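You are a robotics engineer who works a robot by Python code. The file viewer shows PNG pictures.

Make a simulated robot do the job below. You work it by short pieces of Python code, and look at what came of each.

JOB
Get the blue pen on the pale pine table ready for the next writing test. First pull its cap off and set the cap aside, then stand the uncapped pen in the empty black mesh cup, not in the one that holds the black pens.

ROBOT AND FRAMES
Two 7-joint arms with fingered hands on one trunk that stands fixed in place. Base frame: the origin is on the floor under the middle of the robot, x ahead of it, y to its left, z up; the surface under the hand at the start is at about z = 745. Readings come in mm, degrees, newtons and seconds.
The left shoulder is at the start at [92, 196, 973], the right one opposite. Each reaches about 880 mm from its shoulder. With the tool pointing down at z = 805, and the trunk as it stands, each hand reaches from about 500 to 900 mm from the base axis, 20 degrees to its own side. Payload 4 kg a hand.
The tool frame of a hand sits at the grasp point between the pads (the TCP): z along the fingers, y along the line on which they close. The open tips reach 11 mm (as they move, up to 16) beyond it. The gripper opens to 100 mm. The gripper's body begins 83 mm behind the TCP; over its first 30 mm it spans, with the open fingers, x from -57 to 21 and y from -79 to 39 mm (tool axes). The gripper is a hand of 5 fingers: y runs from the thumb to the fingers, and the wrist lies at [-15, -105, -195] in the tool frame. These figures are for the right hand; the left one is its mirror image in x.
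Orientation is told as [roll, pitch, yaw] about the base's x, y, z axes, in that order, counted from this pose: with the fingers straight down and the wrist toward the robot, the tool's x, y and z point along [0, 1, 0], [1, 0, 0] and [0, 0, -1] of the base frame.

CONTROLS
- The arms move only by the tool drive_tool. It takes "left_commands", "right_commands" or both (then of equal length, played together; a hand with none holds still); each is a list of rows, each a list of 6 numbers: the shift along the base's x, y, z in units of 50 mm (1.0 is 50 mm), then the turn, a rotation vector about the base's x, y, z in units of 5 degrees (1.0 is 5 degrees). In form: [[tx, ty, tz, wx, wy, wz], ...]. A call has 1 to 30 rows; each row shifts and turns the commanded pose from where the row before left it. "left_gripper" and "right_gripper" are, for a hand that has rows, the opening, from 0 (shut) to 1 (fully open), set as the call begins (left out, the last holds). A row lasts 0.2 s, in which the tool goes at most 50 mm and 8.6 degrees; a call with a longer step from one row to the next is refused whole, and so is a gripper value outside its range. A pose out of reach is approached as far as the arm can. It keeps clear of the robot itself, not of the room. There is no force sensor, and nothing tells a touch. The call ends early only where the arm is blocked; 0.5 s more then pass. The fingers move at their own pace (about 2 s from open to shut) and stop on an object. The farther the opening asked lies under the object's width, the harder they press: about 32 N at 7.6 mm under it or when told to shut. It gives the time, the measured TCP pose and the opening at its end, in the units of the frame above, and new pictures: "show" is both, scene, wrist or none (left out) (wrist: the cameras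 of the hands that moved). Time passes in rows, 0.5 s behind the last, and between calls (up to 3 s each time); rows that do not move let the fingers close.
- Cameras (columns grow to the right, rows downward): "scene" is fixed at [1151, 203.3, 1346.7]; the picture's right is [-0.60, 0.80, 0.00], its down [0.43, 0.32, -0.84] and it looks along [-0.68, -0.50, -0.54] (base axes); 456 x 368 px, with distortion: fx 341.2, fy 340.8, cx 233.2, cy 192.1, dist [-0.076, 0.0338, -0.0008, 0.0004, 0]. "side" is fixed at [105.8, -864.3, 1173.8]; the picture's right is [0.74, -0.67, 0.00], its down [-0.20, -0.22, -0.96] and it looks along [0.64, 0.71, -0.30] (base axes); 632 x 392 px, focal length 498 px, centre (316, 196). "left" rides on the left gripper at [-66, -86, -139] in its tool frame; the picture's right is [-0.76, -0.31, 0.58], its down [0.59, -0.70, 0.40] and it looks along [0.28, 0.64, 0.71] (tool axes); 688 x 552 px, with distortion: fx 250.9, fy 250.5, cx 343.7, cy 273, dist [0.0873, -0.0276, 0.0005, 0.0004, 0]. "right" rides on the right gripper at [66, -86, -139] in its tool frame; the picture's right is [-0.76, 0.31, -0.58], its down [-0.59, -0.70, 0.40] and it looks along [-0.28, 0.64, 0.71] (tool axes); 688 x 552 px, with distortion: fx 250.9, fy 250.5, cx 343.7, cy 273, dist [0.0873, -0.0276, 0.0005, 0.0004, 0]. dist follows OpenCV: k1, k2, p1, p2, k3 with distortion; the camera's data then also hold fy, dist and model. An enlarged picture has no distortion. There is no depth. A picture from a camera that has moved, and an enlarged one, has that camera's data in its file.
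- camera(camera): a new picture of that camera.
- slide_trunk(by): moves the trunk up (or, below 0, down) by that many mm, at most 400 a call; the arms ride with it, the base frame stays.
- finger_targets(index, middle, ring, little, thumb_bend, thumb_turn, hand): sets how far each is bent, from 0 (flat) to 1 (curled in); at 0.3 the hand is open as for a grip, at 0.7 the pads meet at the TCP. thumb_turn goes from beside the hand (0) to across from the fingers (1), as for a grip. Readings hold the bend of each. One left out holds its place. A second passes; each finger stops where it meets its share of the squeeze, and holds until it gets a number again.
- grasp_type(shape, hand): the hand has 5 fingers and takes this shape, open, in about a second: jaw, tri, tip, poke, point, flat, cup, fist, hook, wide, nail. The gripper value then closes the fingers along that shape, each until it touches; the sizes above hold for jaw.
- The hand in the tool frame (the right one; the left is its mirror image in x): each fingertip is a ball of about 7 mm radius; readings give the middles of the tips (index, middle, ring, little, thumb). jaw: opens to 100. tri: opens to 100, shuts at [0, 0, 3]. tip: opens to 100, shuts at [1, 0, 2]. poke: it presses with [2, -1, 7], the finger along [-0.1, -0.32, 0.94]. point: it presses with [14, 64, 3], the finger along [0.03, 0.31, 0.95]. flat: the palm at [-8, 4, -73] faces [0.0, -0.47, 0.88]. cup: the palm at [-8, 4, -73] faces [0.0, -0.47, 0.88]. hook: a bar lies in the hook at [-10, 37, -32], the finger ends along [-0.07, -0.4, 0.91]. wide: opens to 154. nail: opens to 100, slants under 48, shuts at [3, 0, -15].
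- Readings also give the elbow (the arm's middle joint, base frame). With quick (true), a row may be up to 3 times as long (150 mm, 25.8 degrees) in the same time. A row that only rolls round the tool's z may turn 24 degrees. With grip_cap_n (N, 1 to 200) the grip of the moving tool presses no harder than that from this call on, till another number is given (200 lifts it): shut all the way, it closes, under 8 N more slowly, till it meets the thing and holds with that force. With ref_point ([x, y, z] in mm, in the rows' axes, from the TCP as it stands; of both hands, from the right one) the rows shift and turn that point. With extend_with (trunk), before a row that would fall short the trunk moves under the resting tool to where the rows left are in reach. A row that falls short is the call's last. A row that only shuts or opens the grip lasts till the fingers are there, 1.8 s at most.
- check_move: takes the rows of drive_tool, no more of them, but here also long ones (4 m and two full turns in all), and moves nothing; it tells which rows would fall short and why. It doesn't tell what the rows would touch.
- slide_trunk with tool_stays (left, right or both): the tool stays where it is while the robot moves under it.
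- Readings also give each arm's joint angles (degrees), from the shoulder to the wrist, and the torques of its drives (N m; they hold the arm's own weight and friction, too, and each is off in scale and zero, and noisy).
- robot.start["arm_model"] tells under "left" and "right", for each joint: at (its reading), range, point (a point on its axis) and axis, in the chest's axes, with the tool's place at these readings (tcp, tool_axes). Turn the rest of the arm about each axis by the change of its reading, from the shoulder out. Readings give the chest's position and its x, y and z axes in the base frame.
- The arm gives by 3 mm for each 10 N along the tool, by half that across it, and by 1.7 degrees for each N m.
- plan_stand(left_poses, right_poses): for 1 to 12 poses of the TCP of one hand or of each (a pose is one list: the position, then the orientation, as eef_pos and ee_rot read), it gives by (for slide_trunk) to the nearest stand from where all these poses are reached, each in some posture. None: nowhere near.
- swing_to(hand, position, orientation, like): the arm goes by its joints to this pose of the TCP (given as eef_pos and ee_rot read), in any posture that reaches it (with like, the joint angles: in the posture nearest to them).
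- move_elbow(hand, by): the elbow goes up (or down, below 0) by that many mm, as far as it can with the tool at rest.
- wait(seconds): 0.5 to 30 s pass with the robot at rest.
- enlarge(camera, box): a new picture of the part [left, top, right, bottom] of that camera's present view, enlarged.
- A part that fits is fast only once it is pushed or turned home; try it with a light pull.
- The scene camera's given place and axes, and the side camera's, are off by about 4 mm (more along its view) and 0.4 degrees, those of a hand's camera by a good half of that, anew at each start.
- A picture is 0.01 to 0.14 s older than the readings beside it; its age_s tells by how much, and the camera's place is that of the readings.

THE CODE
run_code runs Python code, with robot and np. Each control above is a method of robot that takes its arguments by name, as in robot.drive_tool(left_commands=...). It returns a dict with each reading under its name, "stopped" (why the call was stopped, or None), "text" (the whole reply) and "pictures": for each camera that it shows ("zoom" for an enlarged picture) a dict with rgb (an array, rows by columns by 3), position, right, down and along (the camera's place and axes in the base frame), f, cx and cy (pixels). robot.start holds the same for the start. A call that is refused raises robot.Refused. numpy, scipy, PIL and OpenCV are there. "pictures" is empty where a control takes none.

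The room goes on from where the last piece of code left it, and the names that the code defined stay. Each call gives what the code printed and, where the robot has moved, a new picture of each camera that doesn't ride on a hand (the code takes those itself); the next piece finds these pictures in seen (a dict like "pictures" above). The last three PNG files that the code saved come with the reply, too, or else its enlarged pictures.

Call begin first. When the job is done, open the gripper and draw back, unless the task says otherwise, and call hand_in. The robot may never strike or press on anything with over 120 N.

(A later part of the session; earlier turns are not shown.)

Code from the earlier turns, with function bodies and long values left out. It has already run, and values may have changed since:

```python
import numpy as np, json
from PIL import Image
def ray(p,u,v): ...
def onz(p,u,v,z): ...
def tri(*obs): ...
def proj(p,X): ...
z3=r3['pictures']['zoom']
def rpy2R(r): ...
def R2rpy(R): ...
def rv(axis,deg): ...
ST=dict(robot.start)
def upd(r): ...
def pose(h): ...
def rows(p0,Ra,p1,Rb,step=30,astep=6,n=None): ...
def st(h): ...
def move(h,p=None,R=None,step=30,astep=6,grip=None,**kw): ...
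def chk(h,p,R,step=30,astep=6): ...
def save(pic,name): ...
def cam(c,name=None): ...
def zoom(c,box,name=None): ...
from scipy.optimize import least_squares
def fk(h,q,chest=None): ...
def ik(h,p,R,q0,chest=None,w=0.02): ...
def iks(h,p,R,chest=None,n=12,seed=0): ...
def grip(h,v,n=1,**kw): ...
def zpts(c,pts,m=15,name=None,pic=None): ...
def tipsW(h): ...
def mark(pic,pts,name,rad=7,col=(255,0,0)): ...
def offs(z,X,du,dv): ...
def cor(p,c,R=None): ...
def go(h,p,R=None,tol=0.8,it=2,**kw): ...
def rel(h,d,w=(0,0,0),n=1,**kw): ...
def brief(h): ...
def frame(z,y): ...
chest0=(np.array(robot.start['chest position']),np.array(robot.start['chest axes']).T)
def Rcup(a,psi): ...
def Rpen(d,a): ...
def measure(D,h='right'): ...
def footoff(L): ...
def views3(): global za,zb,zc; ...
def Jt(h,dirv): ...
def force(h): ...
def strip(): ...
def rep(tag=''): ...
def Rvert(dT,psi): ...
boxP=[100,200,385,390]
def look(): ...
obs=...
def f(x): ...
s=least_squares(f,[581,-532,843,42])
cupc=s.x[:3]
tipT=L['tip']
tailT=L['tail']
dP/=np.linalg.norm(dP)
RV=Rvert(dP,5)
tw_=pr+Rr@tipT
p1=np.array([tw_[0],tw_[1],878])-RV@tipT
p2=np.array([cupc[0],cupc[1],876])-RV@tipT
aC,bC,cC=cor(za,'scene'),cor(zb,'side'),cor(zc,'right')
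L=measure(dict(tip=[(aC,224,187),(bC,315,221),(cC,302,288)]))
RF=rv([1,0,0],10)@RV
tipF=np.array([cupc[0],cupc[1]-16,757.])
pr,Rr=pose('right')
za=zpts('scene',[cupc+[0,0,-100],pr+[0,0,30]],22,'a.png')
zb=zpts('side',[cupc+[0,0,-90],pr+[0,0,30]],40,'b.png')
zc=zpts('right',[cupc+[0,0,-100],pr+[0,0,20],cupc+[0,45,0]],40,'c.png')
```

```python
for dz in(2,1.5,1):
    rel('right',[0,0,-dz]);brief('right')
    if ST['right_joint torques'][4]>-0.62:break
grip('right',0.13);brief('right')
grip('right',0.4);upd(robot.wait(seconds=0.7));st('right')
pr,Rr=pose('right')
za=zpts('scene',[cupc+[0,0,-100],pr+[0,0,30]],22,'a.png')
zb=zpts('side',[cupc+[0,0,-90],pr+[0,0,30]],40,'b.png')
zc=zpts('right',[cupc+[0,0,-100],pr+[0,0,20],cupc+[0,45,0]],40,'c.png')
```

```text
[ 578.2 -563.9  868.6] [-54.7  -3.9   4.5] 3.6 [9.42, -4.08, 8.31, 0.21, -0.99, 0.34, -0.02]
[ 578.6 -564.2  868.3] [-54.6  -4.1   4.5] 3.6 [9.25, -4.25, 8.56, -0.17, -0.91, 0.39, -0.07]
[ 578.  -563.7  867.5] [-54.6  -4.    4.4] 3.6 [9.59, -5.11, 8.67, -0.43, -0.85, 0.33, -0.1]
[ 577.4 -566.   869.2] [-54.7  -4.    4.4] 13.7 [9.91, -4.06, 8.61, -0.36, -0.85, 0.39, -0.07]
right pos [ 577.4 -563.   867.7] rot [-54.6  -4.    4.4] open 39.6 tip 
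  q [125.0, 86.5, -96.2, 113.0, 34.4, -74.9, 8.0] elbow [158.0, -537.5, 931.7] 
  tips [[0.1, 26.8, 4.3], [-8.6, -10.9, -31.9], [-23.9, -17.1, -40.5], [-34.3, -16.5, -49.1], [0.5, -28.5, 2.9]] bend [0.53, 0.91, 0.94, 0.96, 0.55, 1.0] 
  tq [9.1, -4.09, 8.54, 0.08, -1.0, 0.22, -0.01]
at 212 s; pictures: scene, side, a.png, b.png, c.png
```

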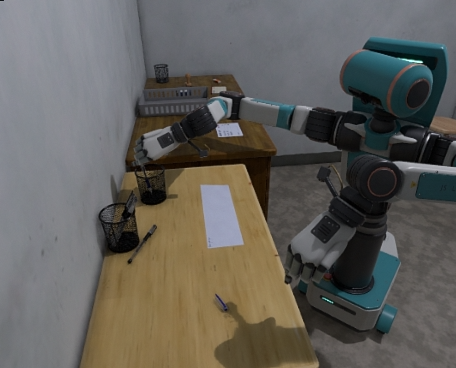

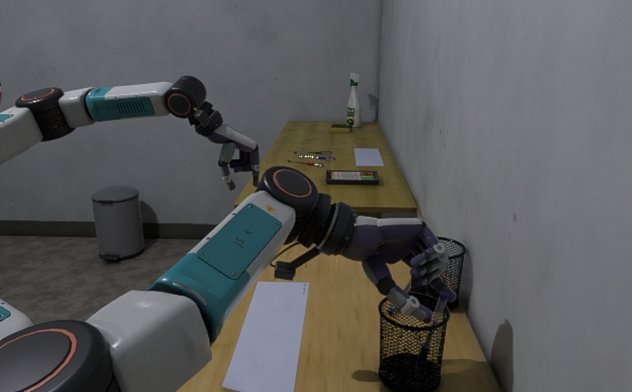

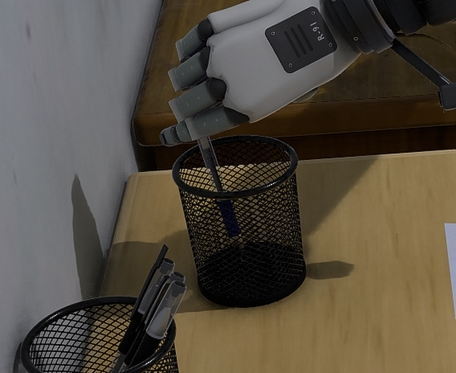

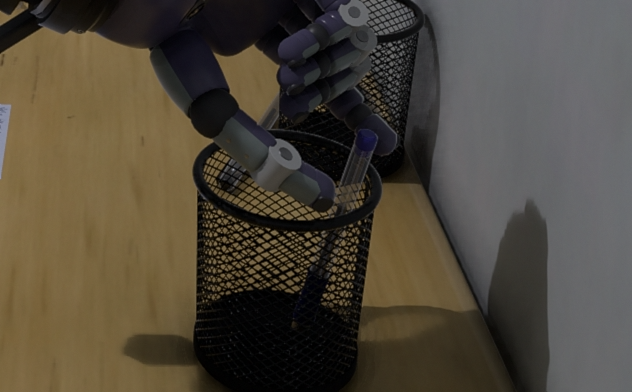

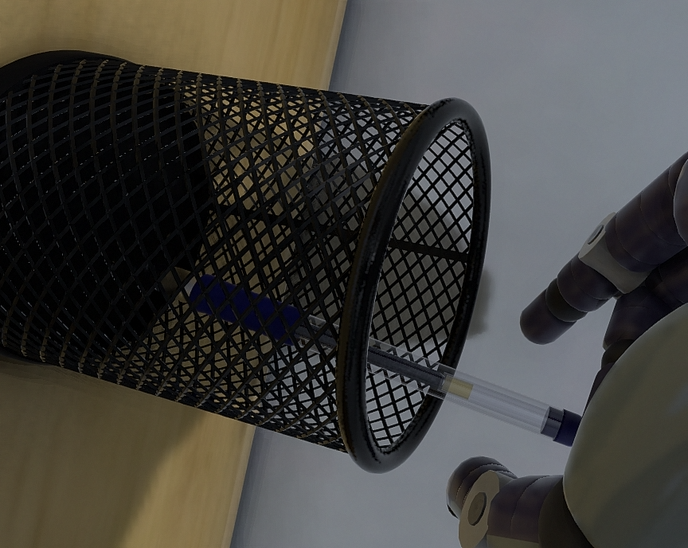

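```python
pr,Rr=pose('right')
rel('right',-55*Rr[:,2]+np.array([0,0,10.]),n=5);brief('right')
print(chk('right',[500,-380,1000],rpy2R([-20,0,0])))
move('right',[500,-380,1000],rpy2R([-20,0,0]),step=20,astep=5);st('right')
move('left',[580,190,980],rpy2R([0,0,0]),step=25);st('left')
upd(robot.grasp_type(shape='jaw',hand='right'));upd(robot.grasp_type(shape='jaw',hand='left'))
upd(robot.wait(seconds=3));brief('right');brief('left')
za=zoom('scene',[85,140,260,330],'a.png')
zb=zoom('side',[345,215,485,392],'b.png')
zc=zpts('right',[cupc+[0,0,-100],cupc+[0,-40,50],cupc+[0,45,0]],30,'c.png')
```

```text
[ 573.3 -520.2  910.3] [-54.7  -4.    4.3] 39.6 [10.42, -4.35, 8.02, -0.81, -0.94, 0.38, -0.04]
every row is in reach
right fingertips at the last pose, as now bent (base frame): [[526.0, -380.0, 996.0], [488.0, -377.0, 1033.0], [482.0, -388.0, 1046.0], [483.0, -394.0, 1057.0], [471.0, -380.0, 997.0]]
right pos [ 499.8 -379.  1000.3] rot [-19.9  -0.1  -0.3] open 39.6 tip 
  q [141.0, 72.1, -78.3, 114.1, 78.8, -107.1, 27.3] elbow [220.0, -513.1, 1002.3] 
  tips [[0.1, 26.8, 4.3], [-8.6, -10.9, -31.9], [-23.9, -17.1, -40.5], [-34.3, -16.5, -49.1], [0.5, -28.5, 2.9]] bend [0.53, 0.91, 0.94, 0.96, 0.55, 1.0] 
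  tq [10.53, -6.14, 6.41, -2.22, -0.55, 0.32, -0.11]
left pos [580.5 190.3 980. ] rot [-0.3 -0.1 -0.3] open 36.1 tip 
  q [145.5, 51.8, -93.6, 106.4, 89.8, -86.6, 54.5] elbow [294.2, 449.8, 1060.8] 
  tips [[-0.1, 25.7, 4.7], [9.3, -12.4, -32.6], [22.6, -16.9, -41.7], [33.6, -15.7, -48.3], [0.2, -27.9, 2.5]] bend [0.53, 0.91, 0.94, 0.95, 0.52, 1.0] 
  tq [12.03, -4.6, 7.45, -3.29, -0.5, 0.36, -0.05]
[ 500.1 -378.8 1000.2] [-20.   -0.2  -0.4] 98.9 [9.96, -6.58, 6.1, -2.04, -0.65, 0.44, -0.05]
[581.7 189.1 979.8] [-0.3  0.  -0.4] 99.8 [13.36, -4.41, 7.55, -3.63, -0.62, 0.38, -0.06]
at 223 s; pictures: scene, side, a.png, b.png, c.png
```

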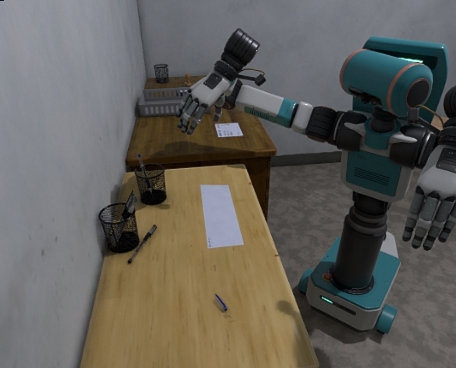

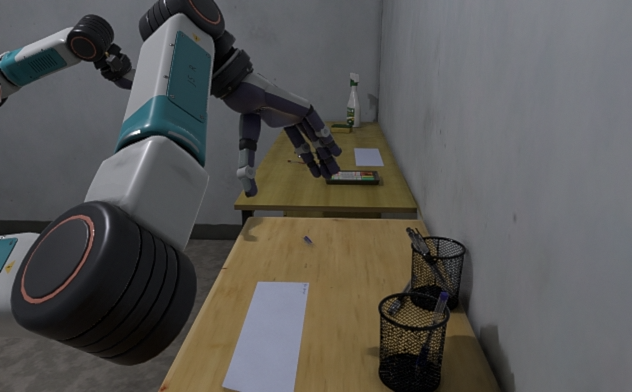

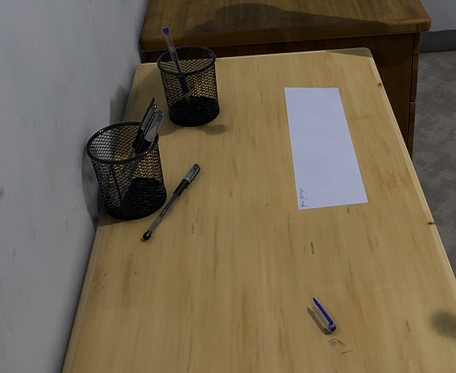

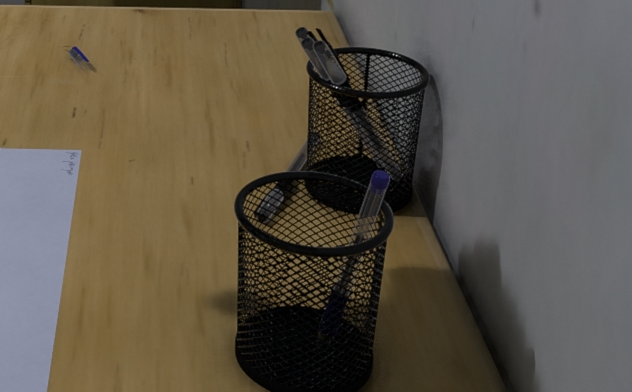

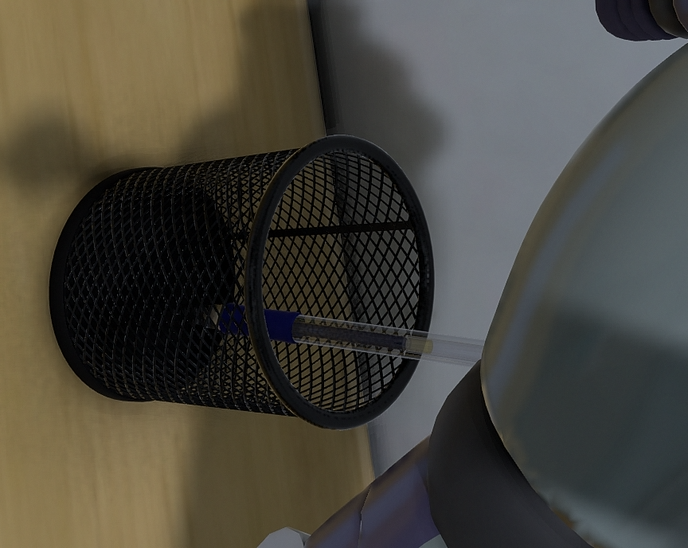

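```python
tl_,e=tri((cor(za,'scene'),166,31),(cor(zb,'side'),381,178));g_,e2=tri((cor(za,'scene'),184,88),(cor(zb,'side'),333,308));v=tl_-g_
print('tail',tl_,e,'grip',g_,e2,'lean',np.degrees(np.arccos(v[2]/np.linalg.norm(v))))
upd(robot.wait(seconds=5))
n3=zoom('scene',[85,150,195,275]);zb2=zoom('side',[345,215,485,392])
Image.fromarray(np.hstack([z3['rgb'],n3['rgb']])).save('a.png')
Image.fromarray(np.hstack([zb['rgb'],zb2['rgb']])).save('b.png')
```

```text
tail [ 579.  -574.9  881.7] [0.4, 0.4] grip [ 580.9 -549.7  786.5] [0.2, 0.2] lean 14.913182419059464
at 228 s; pictures: scene, side, a.png, b.png
```

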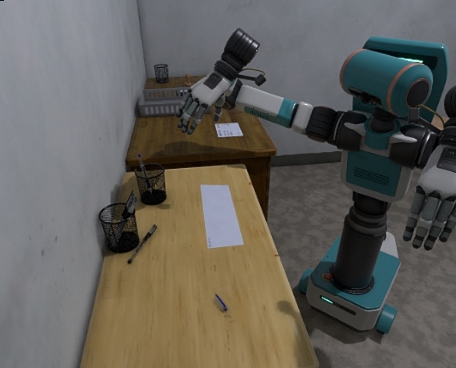

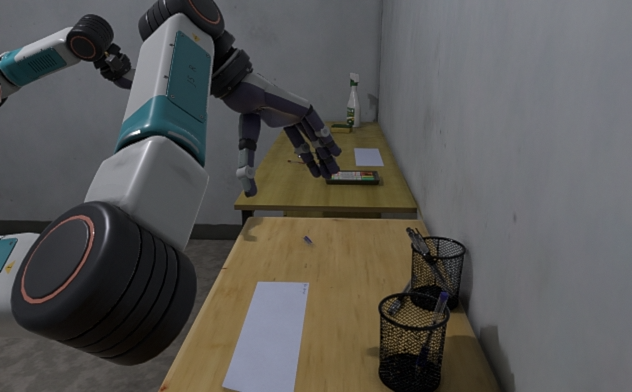

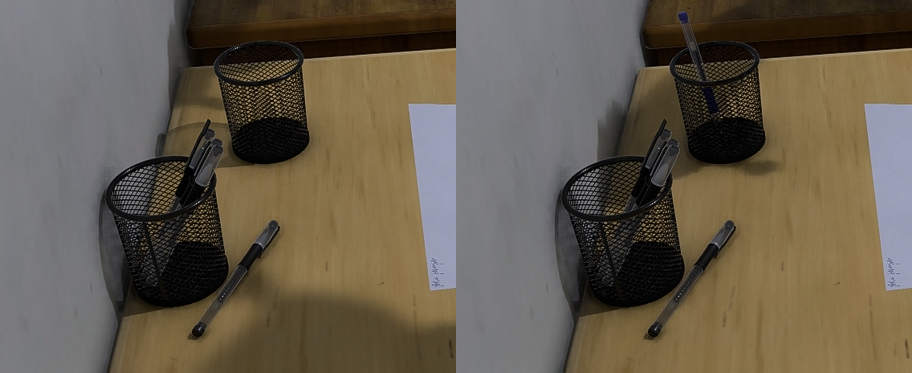

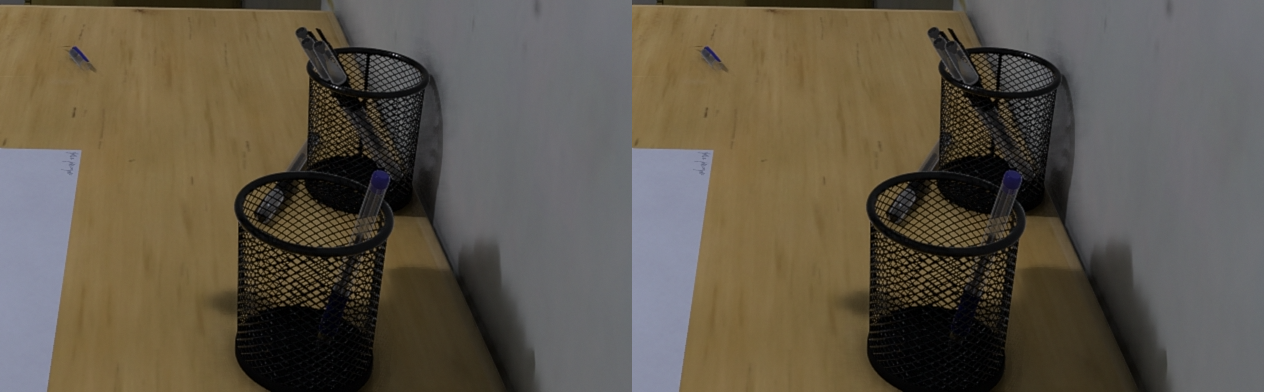

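Request:
hand_in()

```text
Handed in.
```

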